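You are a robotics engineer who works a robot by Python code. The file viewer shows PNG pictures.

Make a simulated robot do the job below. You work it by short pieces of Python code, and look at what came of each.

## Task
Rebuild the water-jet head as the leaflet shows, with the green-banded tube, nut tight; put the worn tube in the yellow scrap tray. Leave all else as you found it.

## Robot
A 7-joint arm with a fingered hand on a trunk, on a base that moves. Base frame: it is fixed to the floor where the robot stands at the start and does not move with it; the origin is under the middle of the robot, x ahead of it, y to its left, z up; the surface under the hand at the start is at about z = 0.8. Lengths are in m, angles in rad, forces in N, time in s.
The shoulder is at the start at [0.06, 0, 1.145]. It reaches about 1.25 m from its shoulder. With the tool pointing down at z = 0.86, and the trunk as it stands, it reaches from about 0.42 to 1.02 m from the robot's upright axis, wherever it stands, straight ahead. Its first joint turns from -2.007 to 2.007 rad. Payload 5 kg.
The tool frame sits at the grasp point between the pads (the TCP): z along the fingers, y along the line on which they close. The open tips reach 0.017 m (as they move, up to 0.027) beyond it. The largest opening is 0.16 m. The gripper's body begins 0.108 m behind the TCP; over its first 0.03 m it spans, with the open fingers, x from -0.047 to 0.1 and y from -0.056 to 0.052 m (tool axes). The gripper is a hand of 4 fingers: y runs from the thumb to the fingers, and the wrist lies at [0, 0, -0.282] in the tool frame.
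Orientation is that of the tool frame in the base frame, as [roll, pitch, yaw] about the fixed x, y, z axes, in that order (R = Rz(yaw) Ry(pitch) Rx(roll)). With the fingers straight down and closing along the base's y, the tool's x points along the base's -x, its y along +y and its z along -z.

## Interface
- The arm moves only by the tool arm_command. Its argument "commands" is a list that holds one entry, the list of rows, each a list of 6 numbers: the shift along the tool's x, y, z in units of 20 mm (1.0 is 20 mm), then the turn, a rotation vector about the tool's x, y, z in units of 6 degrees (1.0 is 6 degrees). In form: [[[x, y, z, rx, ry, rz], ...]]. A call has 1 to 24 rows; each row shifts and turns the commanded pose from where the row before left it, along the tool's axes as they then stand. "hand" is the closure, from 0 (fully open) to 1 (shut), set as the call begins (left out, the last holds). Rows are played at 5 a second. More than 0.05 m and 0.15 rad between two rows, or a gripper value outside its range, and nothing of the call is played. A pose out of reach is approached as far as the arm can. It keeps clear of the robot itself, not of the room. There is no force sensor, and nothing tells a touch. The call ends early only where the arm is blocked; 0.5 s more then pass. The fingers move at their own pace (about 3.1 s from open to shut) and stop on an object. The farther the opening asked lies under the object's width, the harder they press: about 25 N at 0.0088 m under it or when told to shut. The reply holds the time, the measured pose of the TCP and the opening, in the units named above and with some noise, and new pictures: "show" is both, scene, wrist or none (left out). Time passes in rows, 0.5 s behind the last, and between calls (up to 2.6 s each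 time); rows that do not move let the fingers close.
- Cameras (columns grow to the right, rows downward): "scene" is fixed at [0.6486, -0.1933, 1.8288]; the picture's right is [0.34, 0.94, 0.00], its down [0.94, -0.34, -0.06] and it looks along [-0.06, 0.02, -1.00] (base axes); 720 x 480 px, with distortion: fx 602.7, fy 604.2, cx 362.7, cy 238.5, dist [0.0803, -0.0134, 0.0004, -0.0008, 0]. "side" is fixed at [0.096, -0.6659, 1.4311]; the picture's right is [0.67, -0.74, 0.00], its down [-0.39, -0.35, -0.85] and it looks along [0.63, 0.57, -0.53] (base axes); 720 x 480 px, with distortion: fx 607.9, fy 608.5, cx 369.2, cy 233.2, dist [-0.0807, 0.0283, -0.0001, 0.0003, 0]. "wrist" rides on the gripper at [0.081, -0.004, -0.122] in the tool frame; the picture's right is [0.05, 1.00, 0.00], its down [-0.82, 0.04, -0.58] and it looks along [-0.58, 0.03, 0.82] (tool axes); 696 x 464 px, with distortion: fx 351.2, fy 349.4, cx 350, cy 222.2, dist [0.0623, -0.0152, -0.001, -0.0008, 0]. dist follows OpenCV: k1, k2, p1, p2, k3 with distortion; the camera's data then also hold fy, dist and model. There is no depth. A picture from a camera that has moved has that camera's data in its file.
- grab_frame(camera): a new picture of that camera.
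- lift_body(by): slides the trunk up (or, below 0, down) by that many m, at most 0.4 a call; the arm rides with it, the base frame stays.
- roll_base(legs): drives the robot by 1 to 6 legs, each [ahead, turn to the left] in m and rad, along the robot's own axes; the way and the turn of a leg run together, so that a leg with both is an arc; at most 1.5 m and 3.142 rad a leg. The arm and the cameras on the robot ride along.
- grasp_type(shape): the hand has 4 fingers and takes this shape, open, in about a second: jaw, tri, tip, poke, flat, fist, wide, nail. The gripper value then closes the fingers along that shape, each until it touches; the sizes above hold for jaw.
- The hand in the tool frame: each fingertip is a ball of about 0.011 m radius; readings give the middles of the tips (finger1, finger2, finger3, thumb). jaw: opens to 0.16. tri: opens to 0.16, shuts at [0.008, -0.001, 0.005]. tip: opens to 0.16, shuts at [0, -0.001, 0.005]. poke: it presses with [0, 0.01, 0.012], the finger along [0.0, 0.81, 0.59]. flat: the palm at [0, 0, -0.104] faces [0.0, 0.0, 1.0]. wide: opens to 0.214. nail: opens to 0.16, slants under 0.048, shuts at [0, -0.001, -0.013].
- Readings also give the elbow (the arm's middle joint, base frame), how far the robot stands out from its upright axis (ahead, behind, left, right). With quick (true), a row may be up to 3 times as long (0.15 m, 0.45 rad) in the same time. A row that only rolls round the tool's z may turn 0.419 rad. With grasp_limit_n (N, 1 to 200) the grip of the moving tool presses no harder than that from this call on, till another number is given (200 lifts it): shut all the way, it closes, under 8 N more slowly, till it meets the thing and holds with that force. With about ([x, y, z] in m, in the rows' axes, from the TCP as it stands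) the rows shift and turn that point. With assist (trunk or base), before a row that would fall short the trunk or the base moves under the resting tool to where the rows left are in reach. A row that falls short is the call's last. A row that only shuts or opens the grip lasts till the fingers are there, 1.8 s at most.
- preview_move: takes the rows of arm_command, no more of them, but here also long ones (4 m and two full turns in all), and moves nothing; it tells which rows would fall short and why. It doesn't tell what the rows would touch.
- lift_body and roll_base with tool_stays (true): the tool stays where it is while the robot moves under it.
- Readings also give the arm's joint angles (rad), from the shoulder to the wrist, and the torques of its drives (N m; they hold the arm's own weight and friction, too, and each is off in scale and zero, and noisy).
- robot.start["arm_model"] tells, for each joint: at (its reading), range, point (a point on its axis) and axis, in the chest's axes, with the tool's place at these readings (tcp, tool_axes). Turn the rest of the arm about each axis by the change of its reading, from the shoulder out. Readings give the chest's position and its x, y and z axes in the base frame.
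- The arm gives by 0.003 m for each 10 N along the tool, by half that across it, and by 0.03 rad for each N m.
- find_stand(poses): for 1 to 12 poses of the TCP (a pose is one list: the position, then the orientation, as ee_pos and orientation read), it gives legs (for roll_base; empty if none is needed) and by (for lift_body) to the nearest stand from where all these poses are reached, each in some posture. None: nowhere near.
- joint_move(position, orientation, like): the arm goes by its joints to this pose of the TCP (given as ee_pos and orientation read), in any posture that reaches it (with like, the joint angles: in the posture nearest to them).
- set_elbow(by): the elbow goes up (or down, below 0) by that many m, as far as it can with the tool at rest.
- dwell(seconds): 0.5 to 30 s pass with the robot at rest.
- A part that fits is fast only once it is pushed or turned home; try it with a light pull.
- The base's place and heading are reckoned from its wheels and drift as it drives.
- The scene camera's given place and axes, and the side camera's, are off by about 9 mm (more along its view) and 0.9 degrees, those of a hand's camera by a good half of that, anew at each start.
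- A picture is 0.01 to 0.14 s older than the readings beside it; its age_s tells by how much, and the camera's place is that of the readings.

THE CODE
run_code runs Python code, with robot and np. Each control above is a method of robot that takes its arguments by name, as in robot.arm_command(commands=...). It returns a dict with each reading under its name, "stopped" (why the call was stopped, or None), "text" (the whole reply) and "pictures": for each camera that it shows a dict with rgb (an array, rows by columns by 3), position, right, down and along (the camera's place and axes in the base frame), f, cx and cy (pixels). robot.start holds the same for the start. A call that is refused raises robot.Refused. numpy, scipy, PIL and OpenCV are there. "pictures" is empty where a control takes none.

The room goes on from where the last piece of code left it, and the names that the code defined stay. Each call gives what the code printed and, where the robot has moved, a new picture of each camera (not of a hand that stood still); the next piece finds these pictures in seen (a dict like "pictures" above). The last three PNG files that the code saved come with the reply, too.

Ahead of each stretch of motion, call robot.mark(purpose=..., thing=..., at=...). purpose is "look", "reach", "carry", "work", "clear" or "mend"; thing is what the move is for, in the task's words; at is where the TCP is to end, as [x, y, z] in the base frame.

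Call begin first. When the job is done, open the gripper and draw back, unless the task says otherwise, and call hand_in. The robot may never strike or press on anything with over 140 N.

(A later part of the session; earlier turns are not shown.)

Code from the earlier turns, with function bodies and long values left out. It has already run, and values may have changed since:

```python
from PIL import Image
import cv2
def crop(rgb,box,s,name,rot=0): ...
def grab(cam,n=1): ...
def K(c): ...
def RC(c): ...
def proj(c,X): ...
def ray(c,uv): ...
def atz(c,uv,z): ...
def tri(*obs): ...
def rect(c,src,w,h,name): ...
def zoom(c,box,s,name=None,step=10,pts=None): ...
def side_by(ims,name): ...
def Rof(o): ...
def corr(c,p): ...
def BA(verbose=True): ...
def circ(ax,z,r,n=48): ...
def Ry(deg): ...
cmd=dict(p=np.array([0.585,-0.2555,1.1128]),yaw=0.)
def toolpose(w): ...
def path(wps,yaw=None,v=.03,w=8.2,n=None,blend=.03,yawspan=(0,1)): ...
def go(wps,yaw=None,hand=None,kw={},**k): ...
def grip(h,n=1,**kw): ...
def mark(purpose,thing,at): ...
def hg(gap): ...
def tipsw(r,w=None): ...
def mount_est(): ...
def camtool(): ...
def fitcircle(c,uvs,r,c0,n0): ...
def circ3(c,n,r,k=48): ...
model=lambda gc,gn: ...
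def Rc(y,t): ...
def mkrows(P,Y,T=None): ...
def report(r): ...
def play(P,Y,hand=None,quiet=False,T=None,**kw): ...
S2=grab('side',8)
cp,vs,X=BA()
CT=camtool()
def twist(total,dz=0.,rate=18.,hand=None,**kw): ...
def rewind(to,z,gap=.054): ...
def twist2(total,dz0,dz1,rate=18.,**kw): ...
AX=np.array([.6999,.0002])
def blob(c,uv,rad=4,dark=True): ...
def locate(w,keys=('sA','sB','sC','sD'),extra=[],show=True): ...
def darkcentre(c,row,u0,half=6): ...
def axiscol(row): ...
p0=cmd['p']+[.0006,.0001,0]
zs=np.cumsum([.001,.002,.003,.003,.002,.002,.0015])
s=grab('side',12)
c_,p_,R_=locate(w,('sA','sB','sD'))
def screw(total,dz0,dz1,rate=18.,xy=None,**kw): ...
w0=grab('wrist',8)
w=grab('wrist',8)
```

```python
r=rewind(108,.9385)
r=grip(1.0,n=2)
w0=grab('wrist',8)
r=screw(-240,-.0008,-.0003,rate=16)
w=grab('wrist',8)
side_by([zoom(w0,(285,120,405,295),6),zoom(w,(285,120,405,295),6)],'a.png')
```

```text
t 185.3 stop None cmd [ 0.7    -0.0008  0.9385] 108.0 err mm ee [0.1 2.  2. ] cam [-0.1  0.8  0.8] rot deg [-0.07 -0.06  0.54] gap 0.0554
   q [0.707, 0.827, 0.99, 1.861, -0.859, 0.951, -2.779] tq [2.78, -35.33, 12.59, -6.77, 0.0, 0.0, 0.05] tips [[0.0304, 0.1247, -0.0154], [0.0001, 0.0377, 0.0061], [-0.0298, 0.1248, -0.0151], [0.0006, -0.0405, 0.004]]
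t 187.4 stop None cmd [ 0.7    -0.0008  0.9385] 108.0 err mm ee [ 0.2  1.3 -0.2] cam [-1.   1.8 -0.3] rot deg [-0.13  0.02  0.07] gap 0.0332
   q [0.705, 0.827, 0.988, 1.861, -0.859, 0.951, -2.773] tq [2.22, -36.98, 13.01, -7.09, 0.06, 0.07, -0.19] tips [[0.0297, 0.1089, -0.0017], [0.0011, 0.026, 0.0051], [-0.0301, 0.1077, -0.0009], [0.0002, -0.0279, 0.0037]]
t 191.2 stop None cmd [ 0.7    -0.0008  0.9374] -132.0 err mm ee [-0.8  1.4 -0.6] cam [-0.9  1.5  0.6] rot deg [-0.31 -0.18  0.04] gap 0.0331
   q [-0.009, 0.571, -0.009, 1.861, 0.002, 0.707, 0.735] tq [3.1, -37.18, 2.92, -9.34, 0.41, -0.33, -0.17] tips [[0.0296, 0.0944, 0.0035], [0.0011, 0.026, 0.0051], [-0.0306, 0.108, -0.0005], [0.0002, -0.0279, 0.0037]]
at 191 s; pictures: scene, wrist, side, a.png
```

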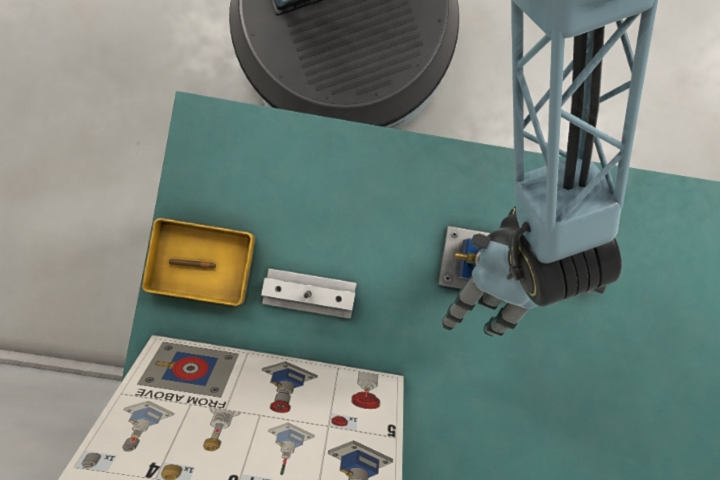

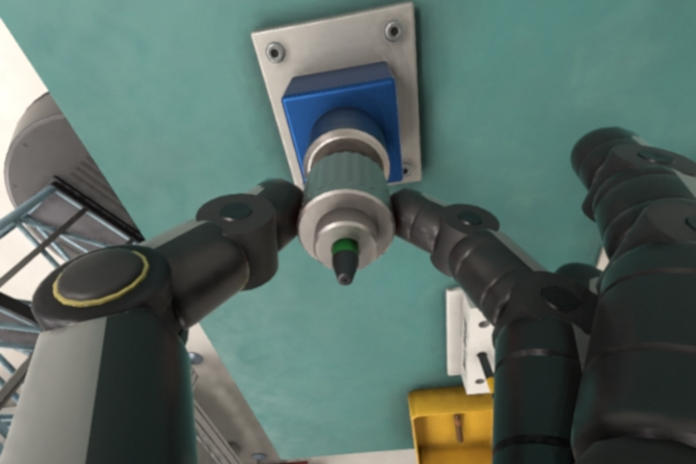

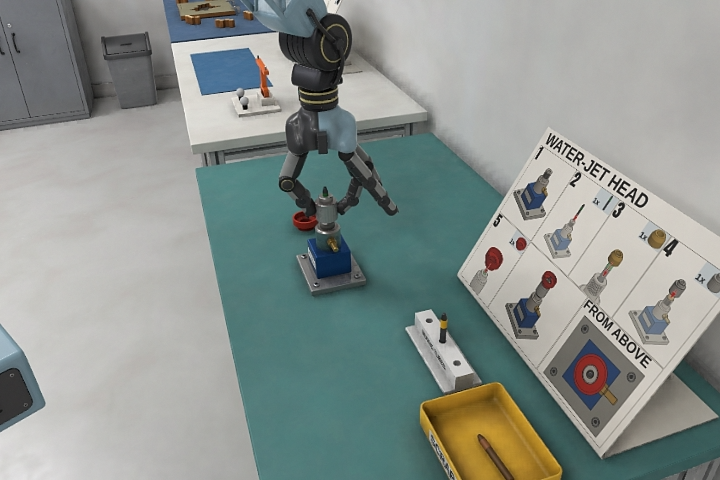

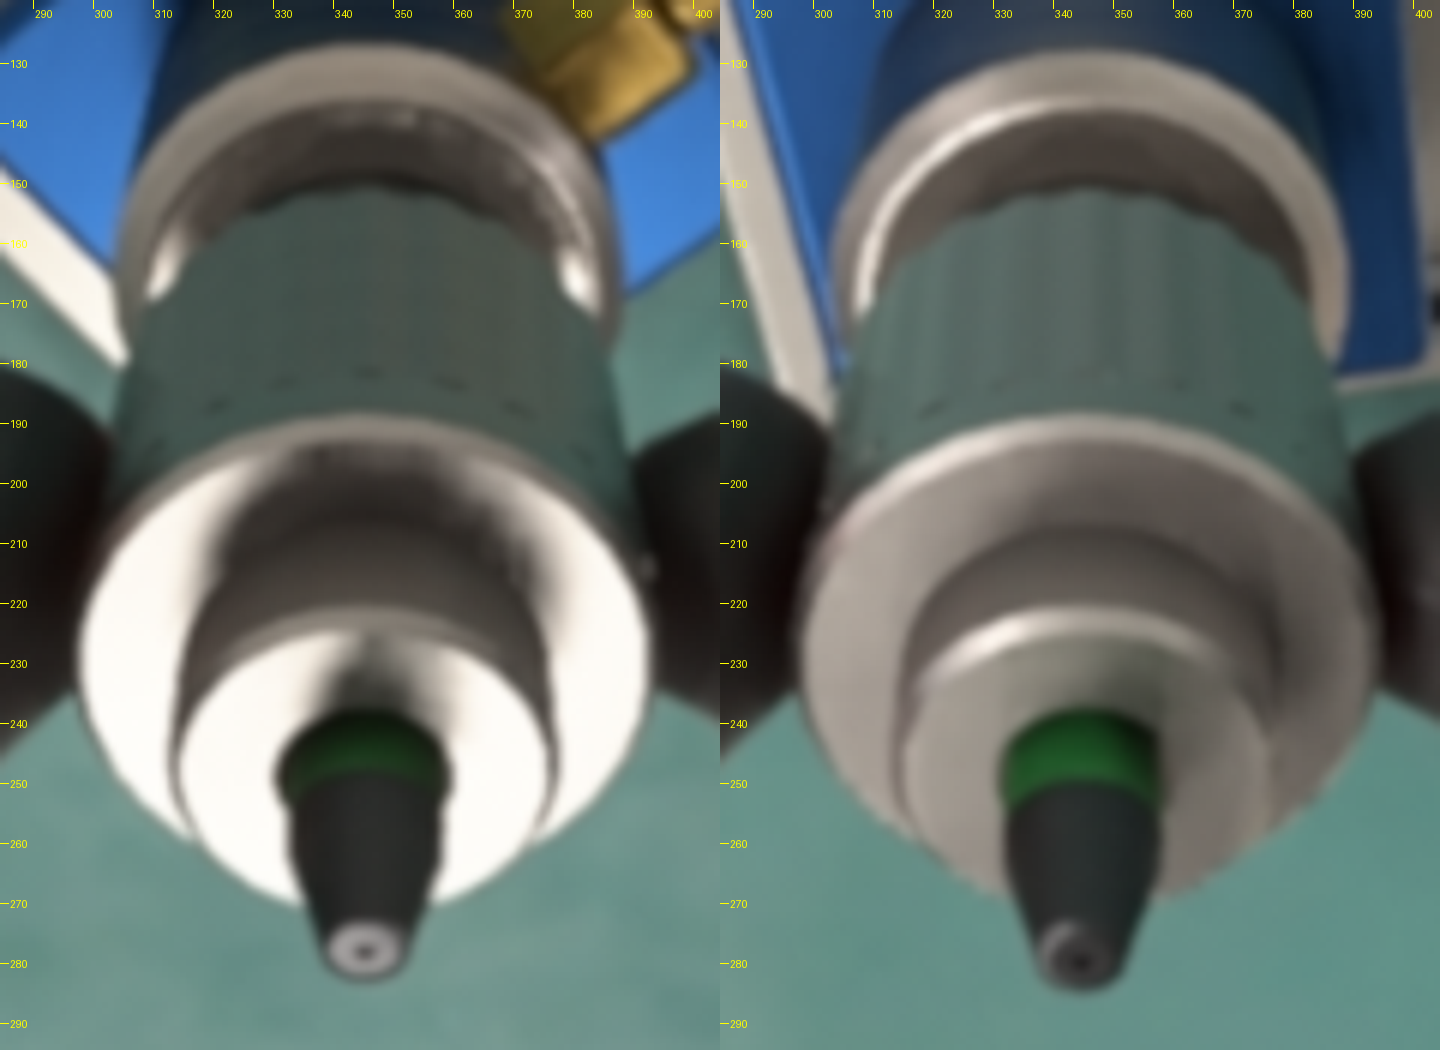

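```python
w0=w;ims=[zoom(w0,(295,140,395,295),4)]
for st in ([8,12,12,12,12,12,8,4],[6,8,8,8,5],[6,8,8,6]):
    Y=cmd['yaw']-np.cumsum(st)
    r=play(np.tile(cmd['p'],(len(Y),1)),Y)
    w=grab('wrist',6);ims.append(zoom(w,(295,140,395,295),4))
    if r['joint torques'][6]>.1: break
side_by(ims,'a.png')
```

```text
t 193.3 stop None cmd [ 0.7    -0.0008  0.9374] -212.0 err mm ee [-0.8  1.5 -0.8] cam [0.  1.8 0.6] rot deg [-0.18 -0.08 -0.03] gap 0.0331
   q [-0.267, 0.599, -0.344, 1.861, 0.283, 0.73, 1.895] tq [2.04, -37.96, -1.47, -9.27, 0.11, 0.07, -0.05] tips [[0.0296, 0.0944, 0.0035], [0.0011, 0.026, 0.0051], [-0.0306, 0.108, -0.0005], [0.0002, -0.0279, 0.0037]]
t 194.6 stop None cmd [ 0.7    -0.0008  0.9374] -247.0 err mm ee [-0.8  1.5 -0.8] cam [0.1 2.  0.6] rot deg [-0.2   0.17 -0.01] gap 0.0331
   q [-0.382, 0.628, -0.497, 1.859, 0.415, 0.761, 2.398] tq [1.03, -37.29, -2.78, -7.67, 0.14, 0.84, -0.15] tips [[0.0296, 0.0944, 0.0035], [0.0011, 0.026, 0.0051], [-0.0306, 0.108, -0.0005], [0.0002, -0.0279, 0.0037]]
t 195.7 stop None cmd [ 0.7    -0.0008  0.9374] -275.0 err mm ee [-0.8  1.5 -0.9] cam [-0.1  1.7  0.9] rot deg [-0.06  0.19 -0.08] gap 0.0331
   q [-0.468, 0.661, -0.618, 1.859, 0.524, 0.792, 2.801] tq [2.08, -37.4, -4.19, -7.76, 0.0, 0.87, -0.13] tips [[0.0296, 0.0944, 0.0035], [-0.0002, 0.0248, 0.0048], [-0.0306, 0.108, -0.0005], [0.0002, -0.0279, 0.0037]]
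at 196 s; pictures: scene, wrist, side, a.png
```

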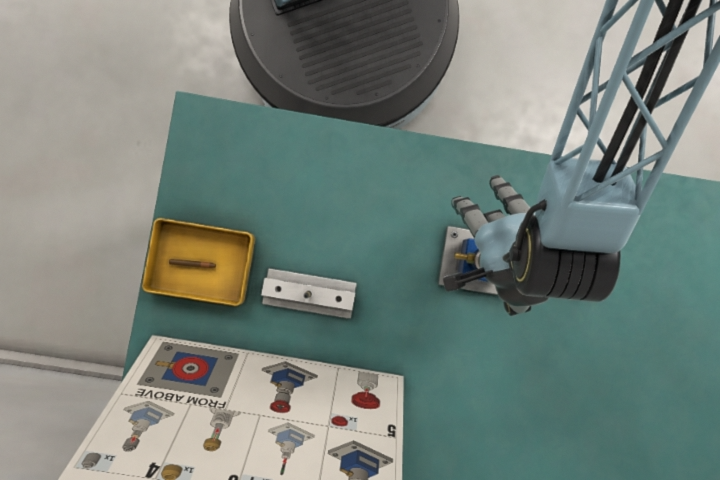

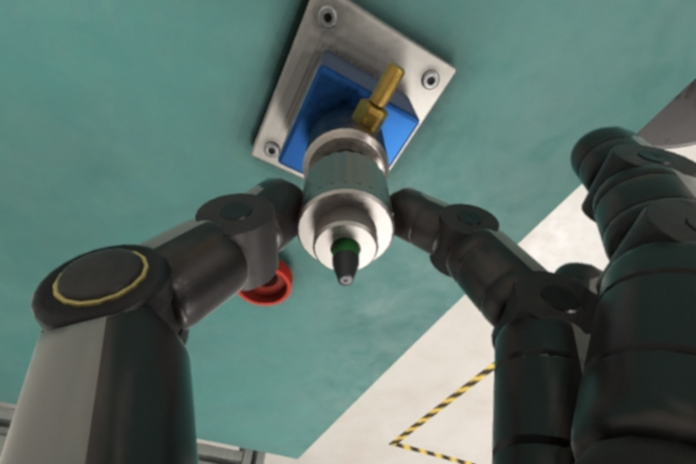

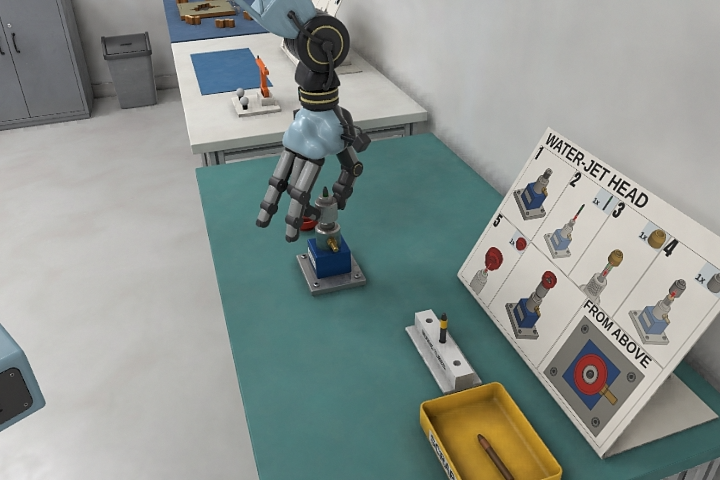

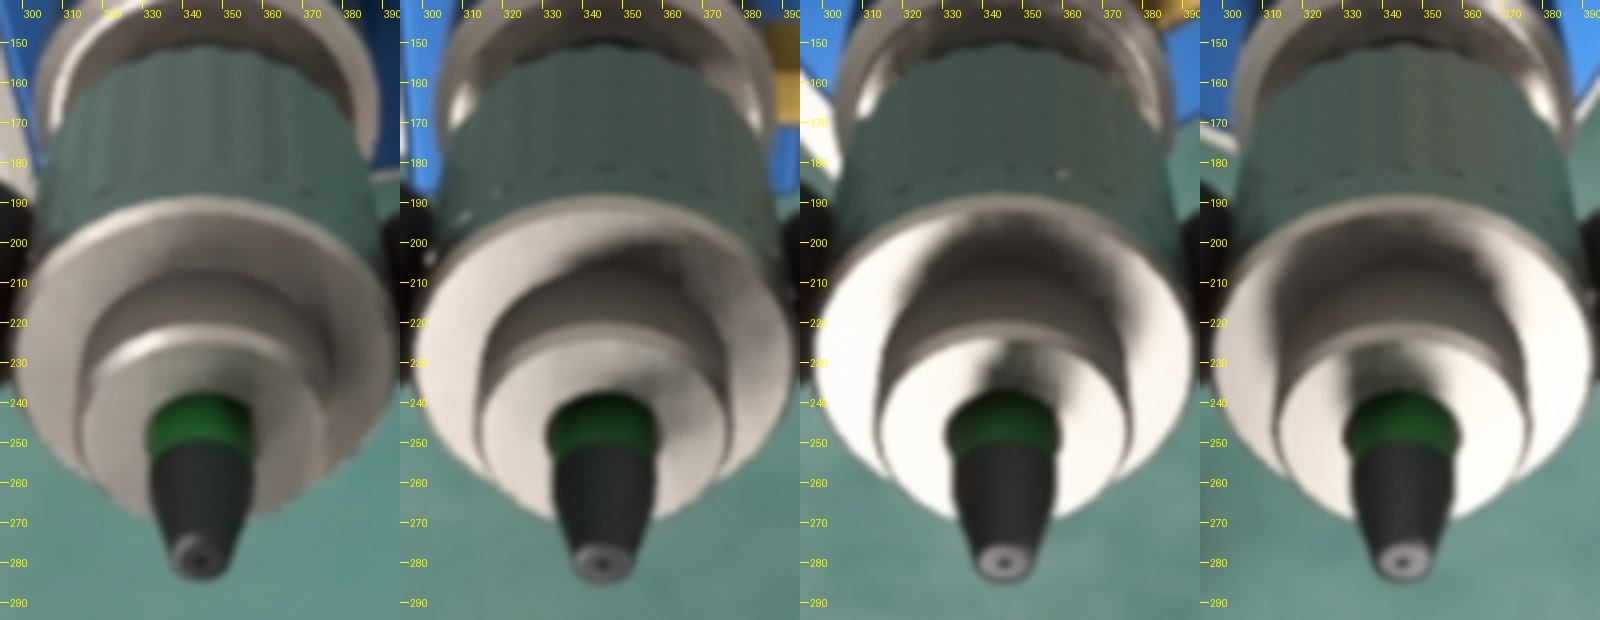

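```python
r=rewind(10,.9372)
r=grip(1.0,n=3)
w0=grab('wrist',6);ims=[zoom(w0,(295,140,395,295),4)]
for k in range(3):
    Y=cmd['yaw']-np.cumsum([5,8,9,9,9,5])
    r=play(np.tile(cmd['p'],(len(Y),1)),Y)
    w=grab('wrist',6);ims.append(zoom(w,(295,140,395,295),4))
    if r['joint torques'][6]>.08: break
side_by(ims,'a.png')
```

```text
t 200.4 stop None cmd [ 0.7    -0.0008  0.9372] 10.0 err mm ee [-0.6  1.8 -0.1] cam [-0.4  1.   1.1] rot deg [-0.19  0.02  0.43] gap 0.0549
   q [0.459, 0.658, 0.611, 1.859, -0.522, 0.787, -1.321] tq [4.16, -35.61, 7.57, -8.32, 0.12, -0.27, -0.2] tips [[0.0299, 0.123, -0.0136], [0.0005, 0.0369, 0.0058], [-0.0294, 0.1246, -0.015], [-0.0001, -0.0401, 0.0044]]
t 202.3 stop None cmd [ 0.7    -0.0008  0.9372] 10.0 err mm ee [ 1.4 -0.1 -0.9] cam [0.5 1.3 0.4] rot deg [ 0.01 -0.01  0.09] gap 0.032
   q [0.461, 0.66, 0.611, 1.861, -0.52, 0.784, -1.319] tq [1.85, -37.82, 9.14, -8.03, 0.44, -0.06, -0.21] tips [[0.03, 0.1101, -0.0028], [0.0002, 0.026, 0.0061], [-0.0299, 0.1113, -0.0043], [0.0002, -0.0277, 0.0043]]
t 204.3 stop None cmd [ 0.7    -0.0008  0.9372] -35.0 err mm ee [-1.1  1.3 -0.8] cam [ 0.1  0.9 -0.4] rot deg [ 0.26 -0.2   1.2 ] gap 0.0311
   q [0.325, 0.611, 0.421, 1.864, -0.349, 0.737, -0.691] tq [2.49, -38.25, 6.75, -9.07, 0.58, -0.08, 0.24] tips [[0.0297, 0.0955, 0.0042], [-0.0001, 0.0241, 0.0061], [-0.03, 0.0945, 0.0039], [0.0002, -0.0277, 0.0043]]
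at 204 s; pictures: scene, wrist, side, a.png
```

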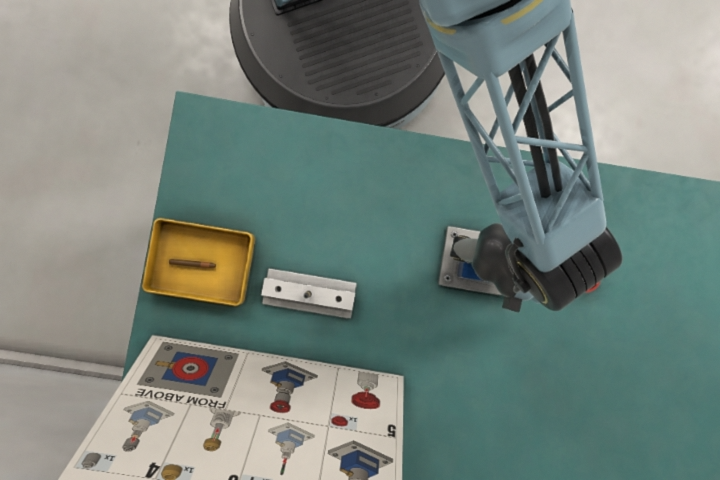

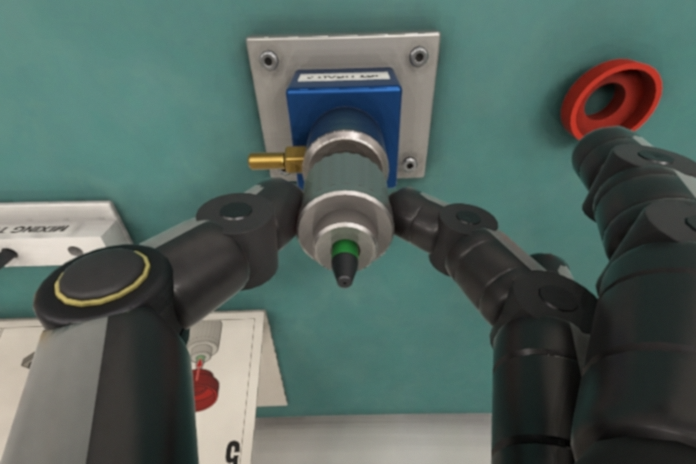

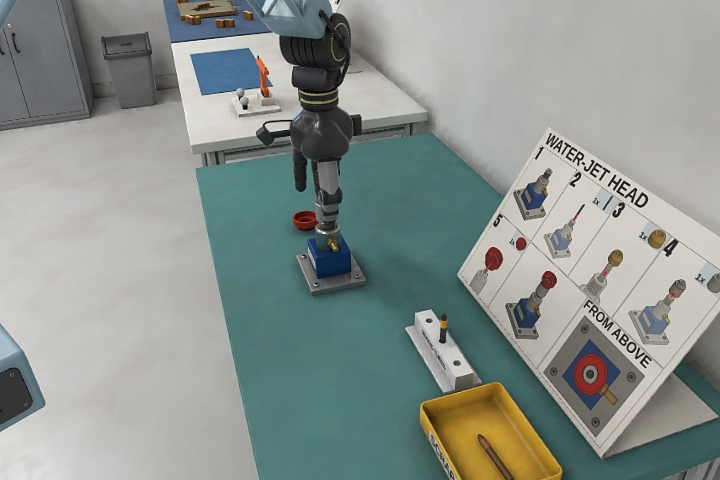

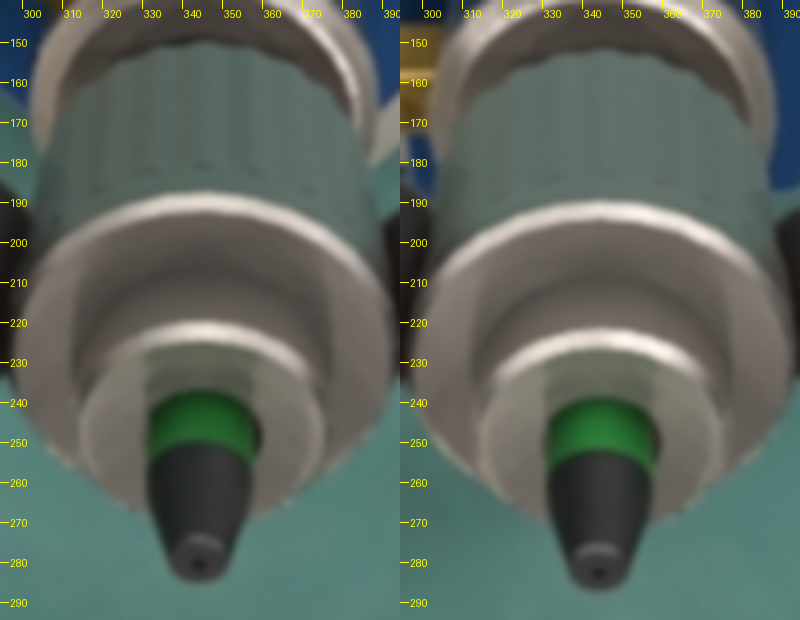

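```python
wa=grab('wrist',12)
Y=cmd['yaw']-np.cumsum([3,3,3])
r=play(np.tile(cmd['p'],(len(Y),1)),Y)
wb=grab('wrist',12)
def enh(w):
    g=w['rgb'][140:200,295:395].astype(float).mean(2);g=g-cv2.GaussianBlur(g,(0,0),3)
    return Image.fromarray(np.clip(128+g*14,0,255).astype(np.uint8)).convert('RGB').resize((1000,600),Image.BICUBIC)
o=Image.new('RGB',(1000,1500))
for i,x in enumerate([w0,wa,wb]):o.paste(enh(x).crop((0,50,1000,550)),(0,500*i))
o.save('a.png')
```

```text
t 205.3 stop None cmd [ 0.7    -0.0008  0.9372] -44.0 err mm ee [-1.5  1.7 -0.6] cam [0.4 2.4 1.3] rot deg [ 0.13 -0.14  1.33] gap 0.0313
   q [0.291, 0.604, 0.38, 1.862, -0.318, 0.735, -0.562] tq [2.25, -38.9, 5.4, -8.91, 0.73, 0.0, 0.44] tips [[0.0297, 0.0955, 0.0042], [-0.0001, 0.0241, 0.0061], [-0.03, 0.0945, 0.0039], [0.0002, -0.0277, 0.0043]]
at 205 s; pictures: scene, wrist, side, a.png
```

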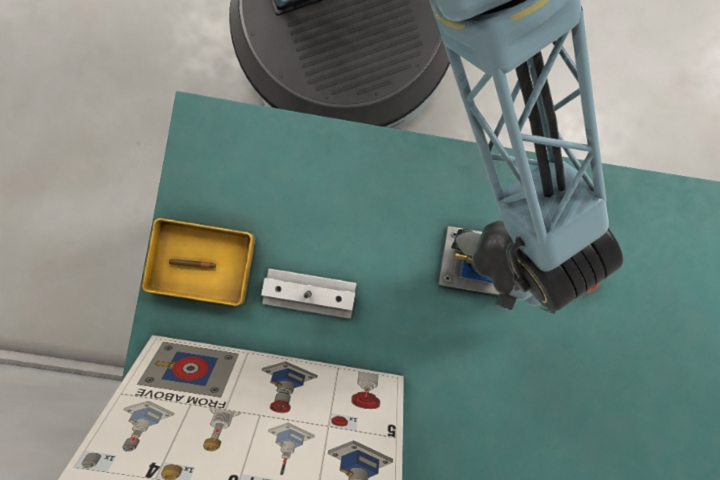

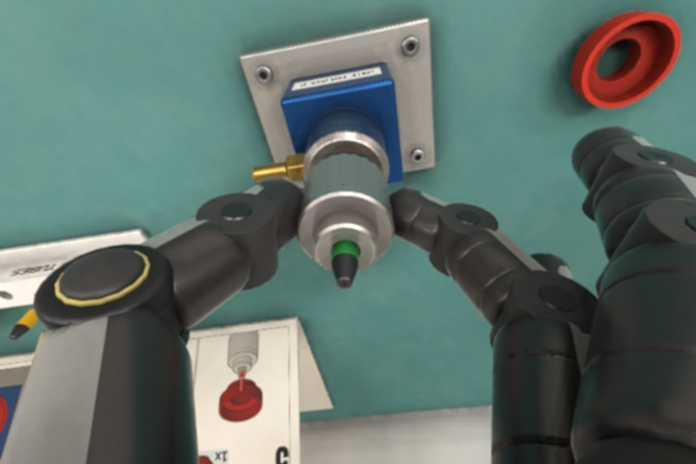

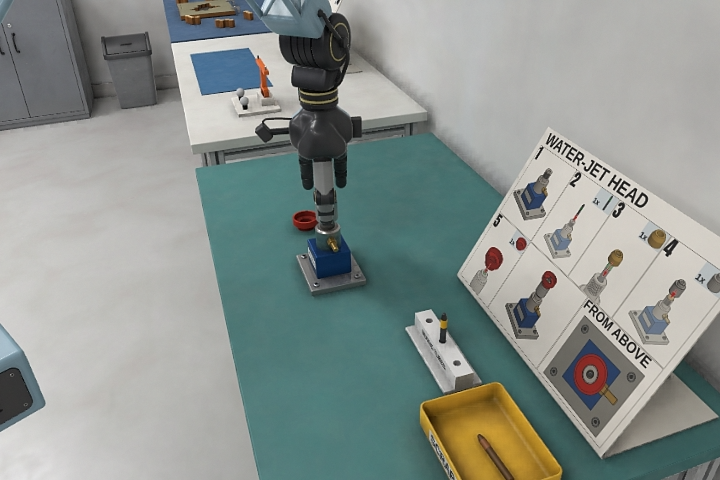

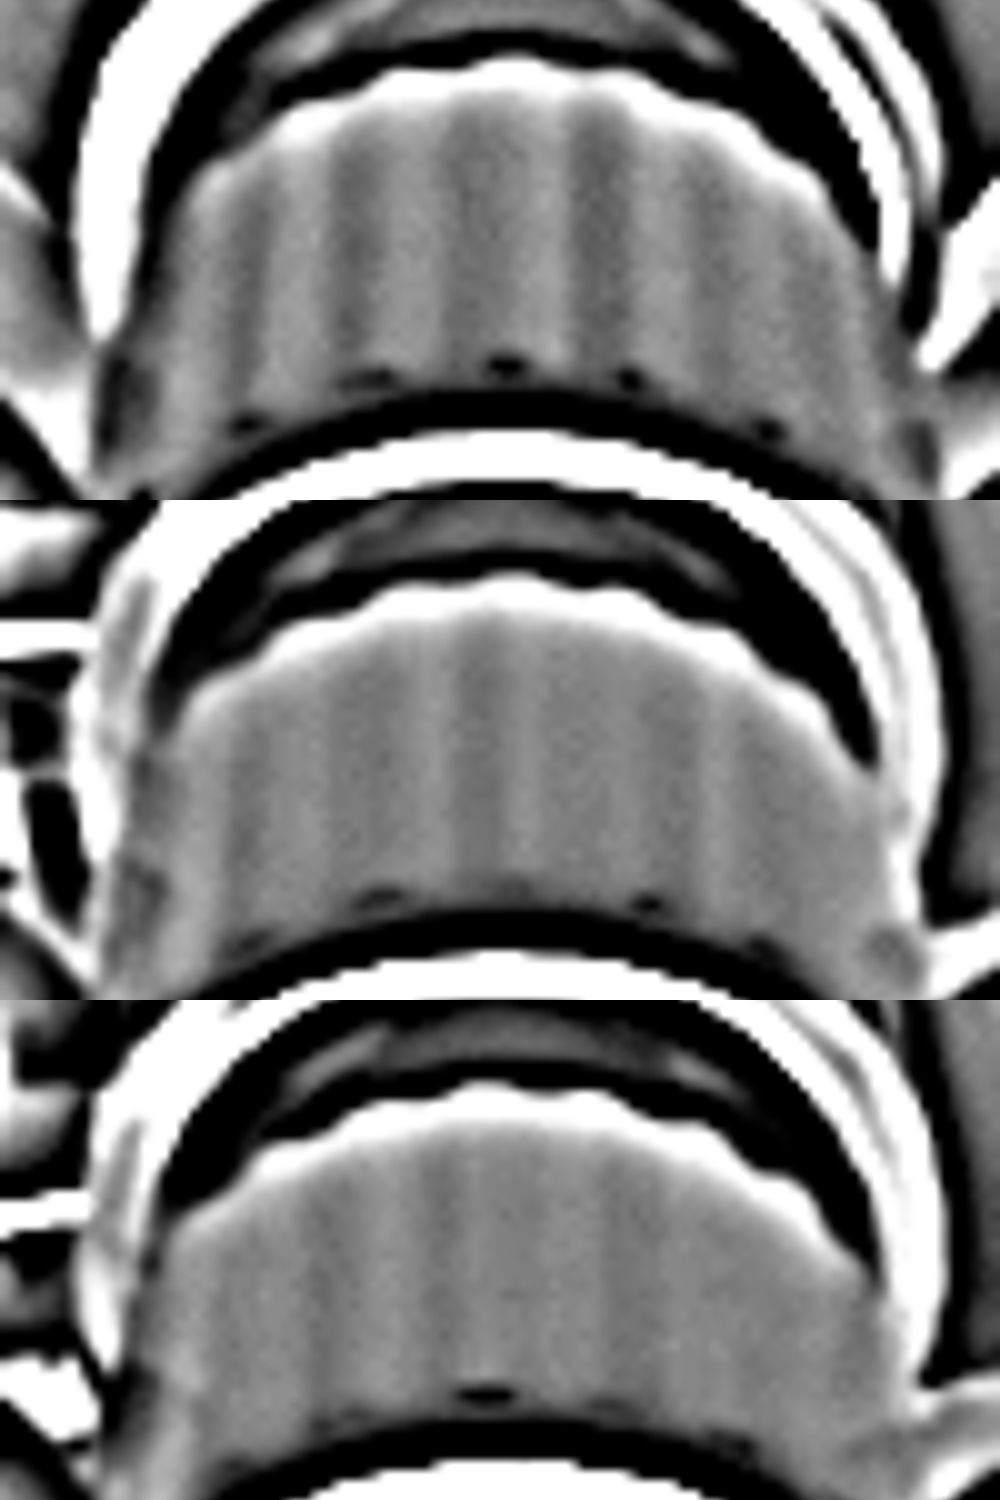

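```python
Y=cmd['yaw']-np.cumsum([3,3,2])
r=play(np.tile(cmd['p'],(len(Y),1)),Y)
wc=grab('wrist',12)
o=Image.new('RGB',(1000,1500))
for i,x in enumerate([wa,wb,wc]):o.paste(enh(x).crop((0,50,1000,550)),(0,500*i))
o.save('a.png')
```

```text
t 206.1 stop None cmd [ 0.7    -0.0008  0.9372] -52.0 err mm ee [-1.3  1.5 -0.3] cam [-0.7  1.3  0.6] rot deg [0.37 0.07 1.6 ] gap 0.0311
   q [0.271, 0.599, 0.349, 1.861, -0.284, 0.731, -0.456] tq [2.08, -40.08, 5.8, -10.75, 0.8, -0.45, 0.5] tips [[0.0297, 0.0955, 0.0042], [-0.0004, 0.0265, 0.0057], [-0.03, 0.0945, 0.0039], [0.0002, -0.0277, 0.0043]]
at 206 s; pictures: scene, wrist, side, a.png
```

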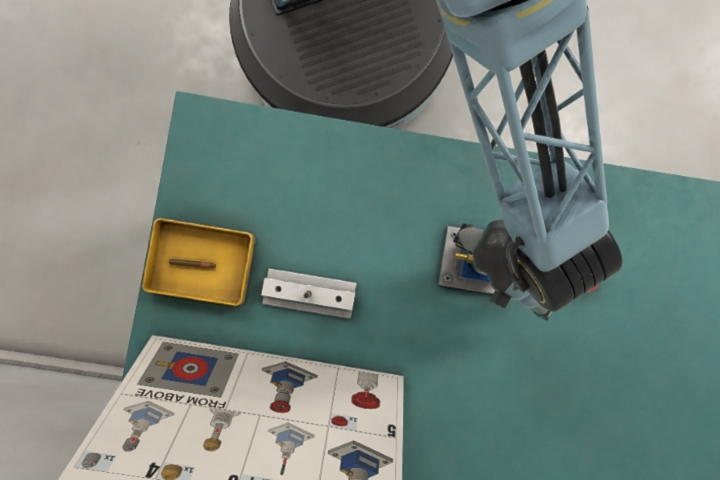

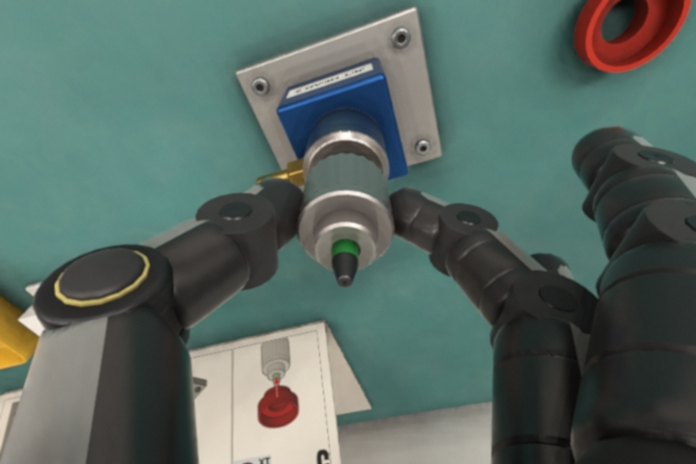

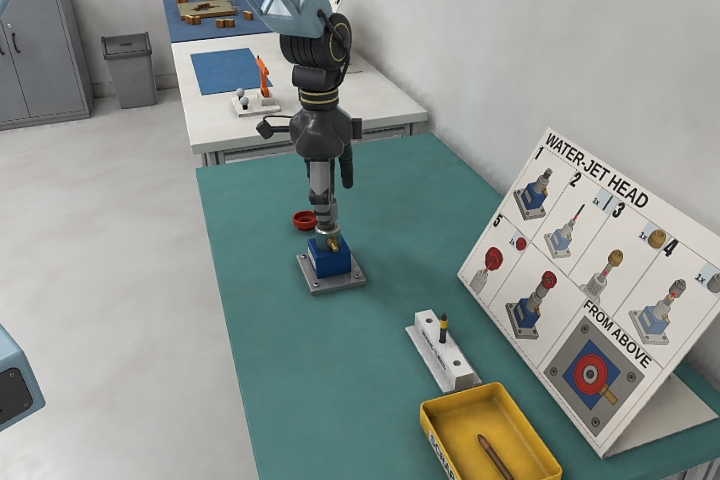

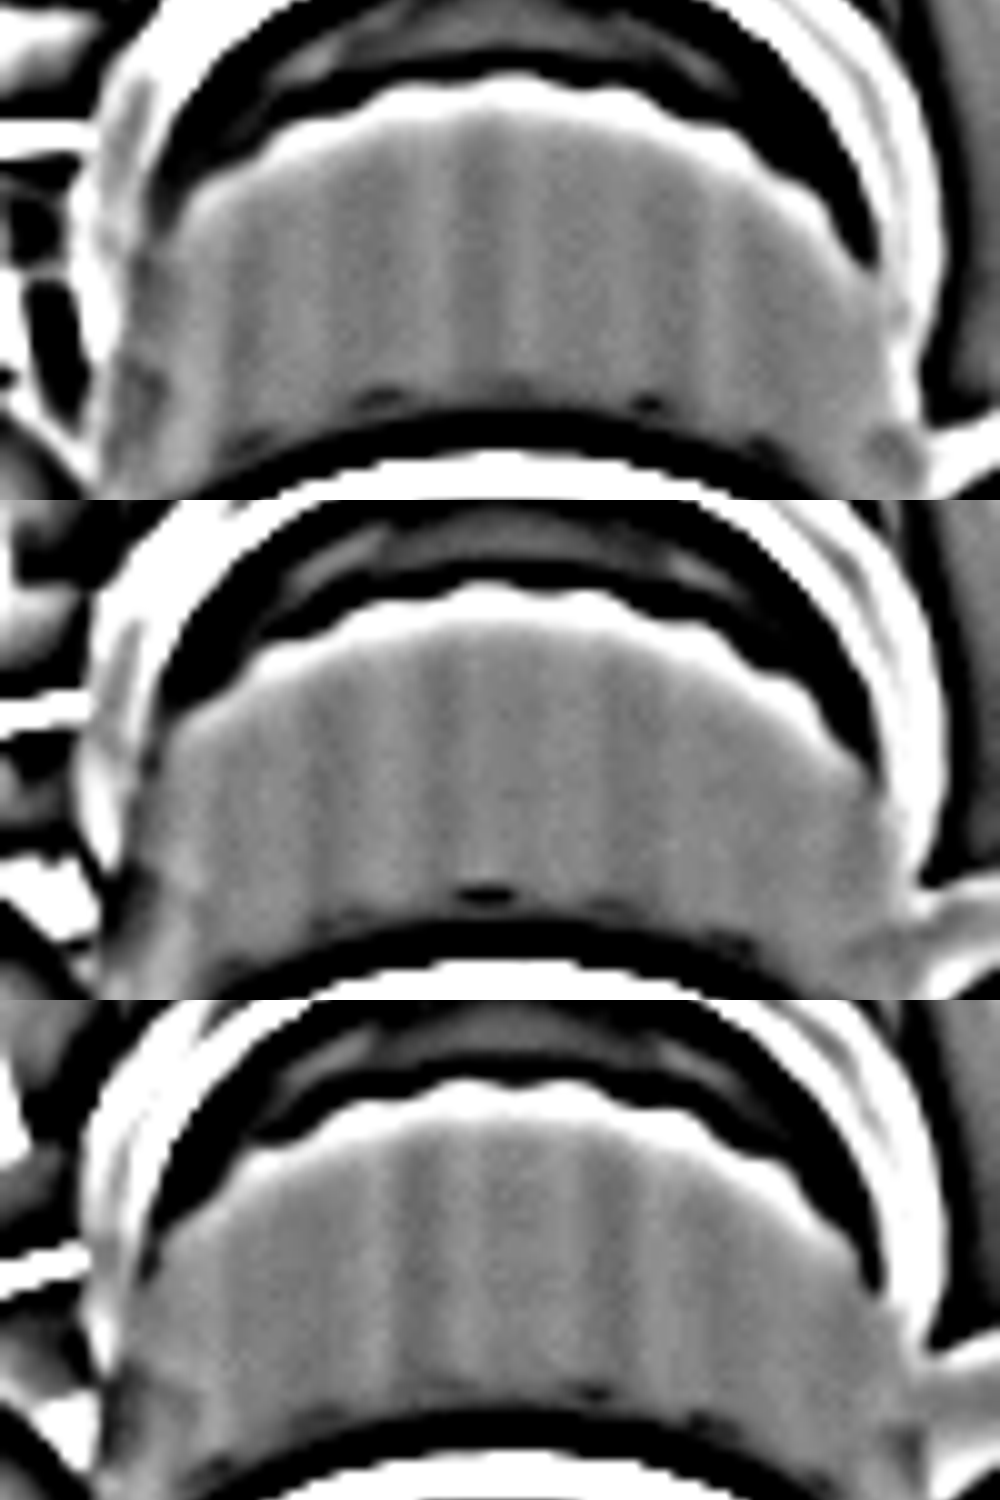

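```python
fr=[wc]
for k in range(2):
    Y=cmd['yaw']-np.cumsum([3,3,2])
    r=play(np.tile(cmd['p'],(len(Y),1)),Y)
    fr.append(grab('wrist',12))
o=Image.new('RGB',(1000,1500))
for i,x in enumerate(fr):o.paste(enh(x).crop((0,50,1000,550)),(0,500*i))
o.save('a.png')
```

```text
t 207.0 stop None cmd [ 0.7    -0.0008  0.9372] -60.0 err mm ee [-1.3  2.4  1.5] cam [-0.6  3.   0.5] rot deg [0.4  0.11 1.2 ] gap 0.0311
   q [0.25, 0.595, 0.325, 1.862, -0.262, 0.728, -0.326] tq [4.92, -39.49, 3.06, -11.2, -0.37, -0.9, 0.18] tips [[0.0297, 0.0955, 0.0042], [-0.0004, 0.0265, 0.0057], [-0.03, 0.0945, 0.0039], [0.0002, -0.0277, 0.0043]]
t 208.2 stop None cmd [ 0.7    -0.0008  0.9372] -68.0 err mm ee [-1.6  4.6  1.6] cam [-1.2  5.6  1.7] rot deg [0.12 0.02 1.24] gap 0.0309
   q [0.216, 0.588, 0.284, 1.864, -0.236, 0.723, -0.204] tq [8.46, -40.24, -0.2, -12.98, -1.06, -0.84, 0.42] tips [[0.0297, 0.0955, 0.0042], [-0.0003, 0.0249, 0.0059], [-0.03, 0.0945, 0.0039], [0.0002, -0.0277, 0.0043]]
at 208 s; pictures: scene, wrist, side, a.png
```

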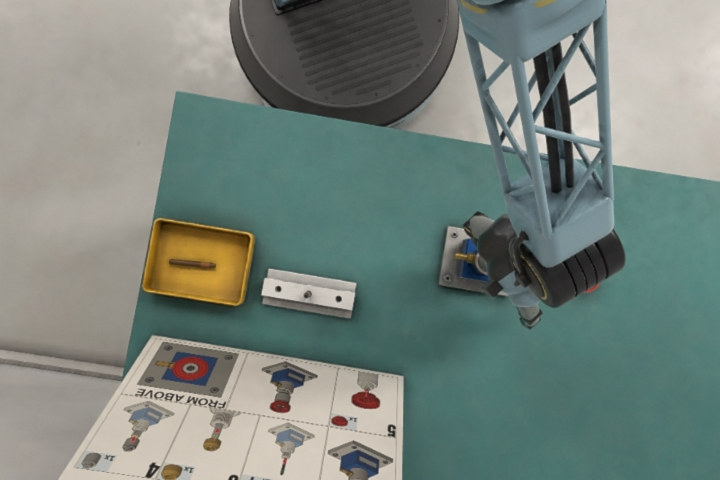

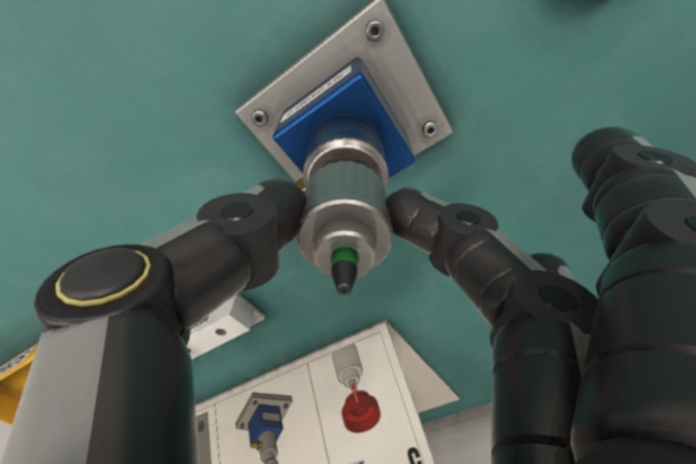

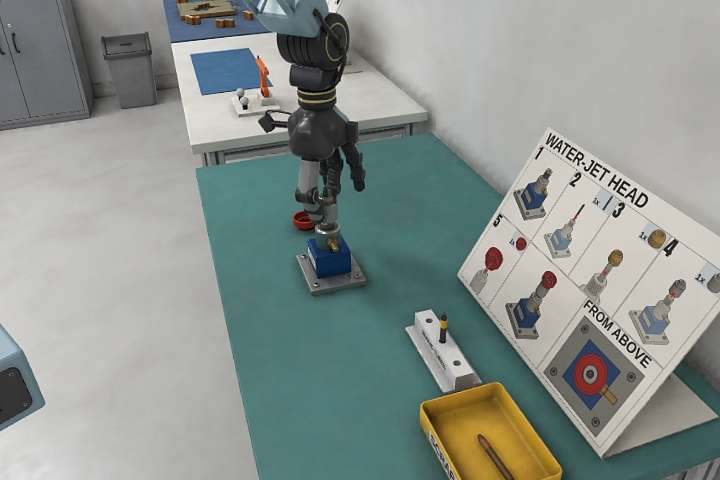

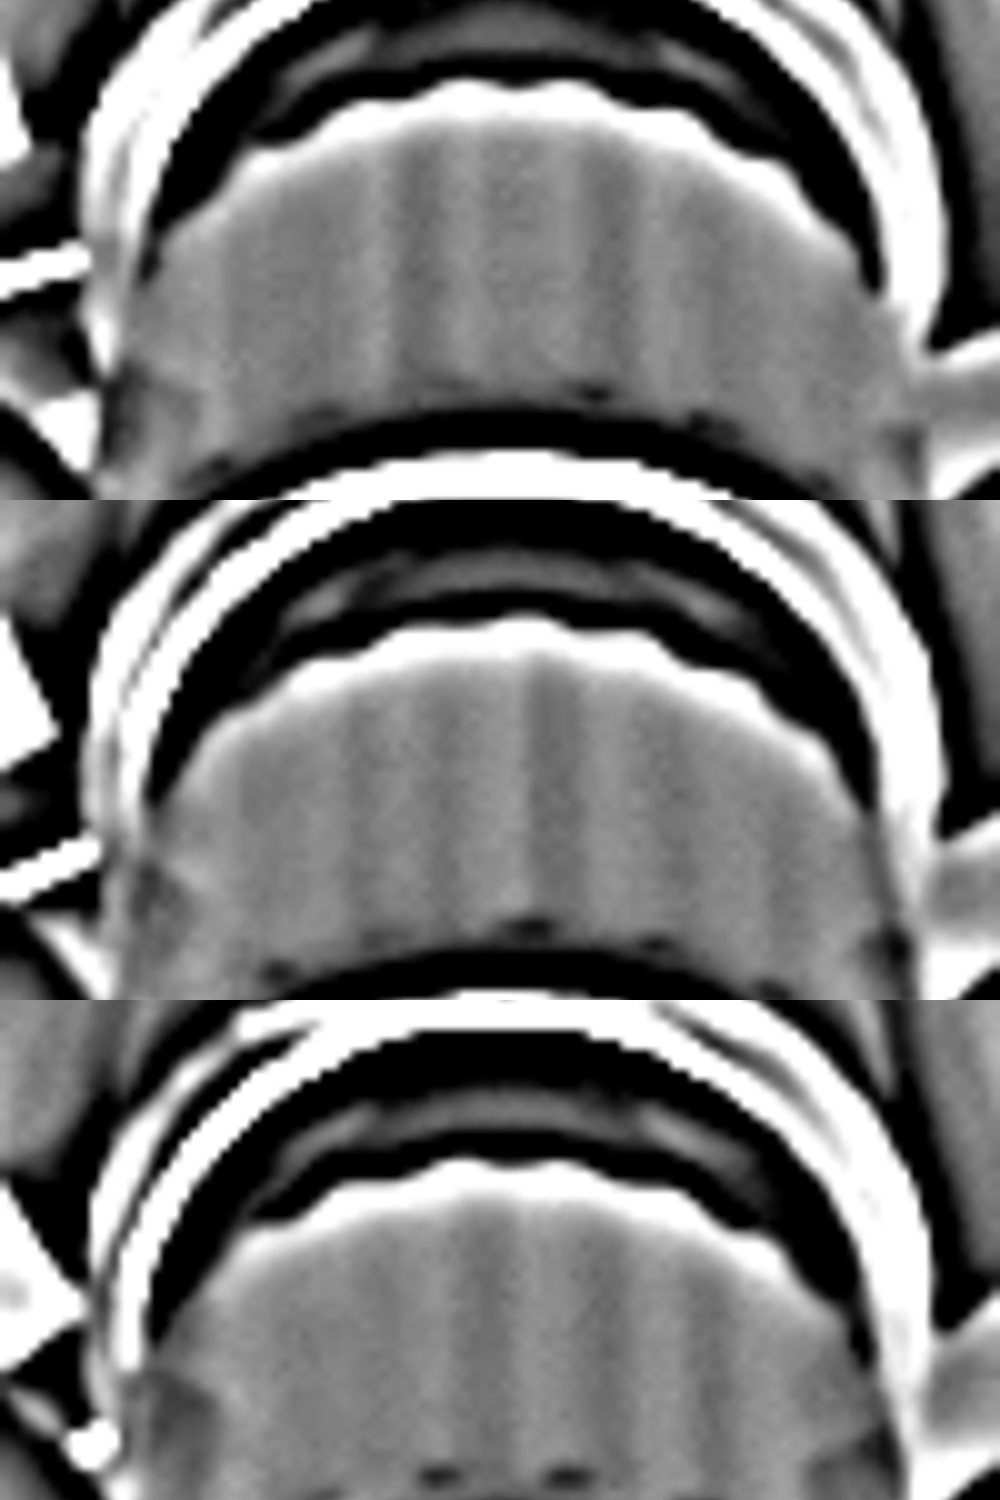

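```python
g1=atz(vs['C'],(584.6,276.3),.825);print(g1, tri((vs['S'],np.array((304.7,216.2))),(vs['C'],np.array((584.6,276.3)))))
mark('clear','nut',[.70,0,1.0])
r=grip(hg(.074))
Wnt=grab('wrist',6)
GD=g1[:2]-[0,.001]
mark('reach','red guard',[*GD,.8245])
P,Y=path([[*cmd['p'][:2],1.02],[*GD,1.0],[*GD,.85]],v=.035,blend=.055);print(P.round(3)[:6])
r=play(P,Y)
w=grab('wrist',8);s=grab('side',10);Sgd=s
zoom(w,(260,100,430,270),6,'a.png',pts=proj(CT,np.vstack([circ((0,0),.025,.0262),circ((0,0),.025,.023)])))
side_by([zoom(S2,(300,175,350,240),11),zoom(s,(300,175,350,240),11)],'b.png')
```

```text
[0.78073708 0.15287285 0.825     ] (array([0.78060844, 0.15390837, 0.82320612]), [array([0.3, 0. ]), array([ 0.2, -0.3])])
t 210.9 stop None cmd [ 0.7    -0.0008  0.9372] -68.0 err mm ee [-1.7  1.6  0.2] cam [-1.1  2.3  0.7] rot deg [-0.16  0.01  0.34] gap 0.0731
   q [0.213, 0.59, 0.278, 1.861, -0.236, 0.723, -0.19] tq [1.72, -37.12, 4.33, -9.04, -0.04, -0.23, -0.14] tips [[0.0299, 0.1249, -0.0157], [0.0, 0.047, 0.0058], [-0.0305, 0.1226, -0.0129], [0.0, -0.0492, 0.0043]]
[[ 0.7   -0.001  0.948]
 [ 0.7   -0.001  0.971]
 [ 0.703  0.006  1.003]
 [ 0.718  0.032  1.014]
 [ 0.733  0.062  1.012]
 [ 0.749  0.091  1.008]]
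t 213.8 stop None cmd [0.7807 0.1519 0.85  ] -68.0 err mm ee [-2.3  2.5 -0.1] cam [-1.7  2.3  0.1] rot deg [-0.14  0.05  0.33] gap 0.0732
   q [-0.038, 0.848, 0.253, 1.587, -0.284, 0.745, 0.031] tq [2.39, -46.4, 5.49, -9.28, -0.07, -0.34, -0.1] tips [[0.0299, 0.1249, -0.0157], [0.0, 0.047, 0.0058], [-0.0305, 0.1226, -0.0129], [0.0, -0.0492, 0.0043]]
at 214 s; pictures: scene, wrist, side, a.png, b.png
```

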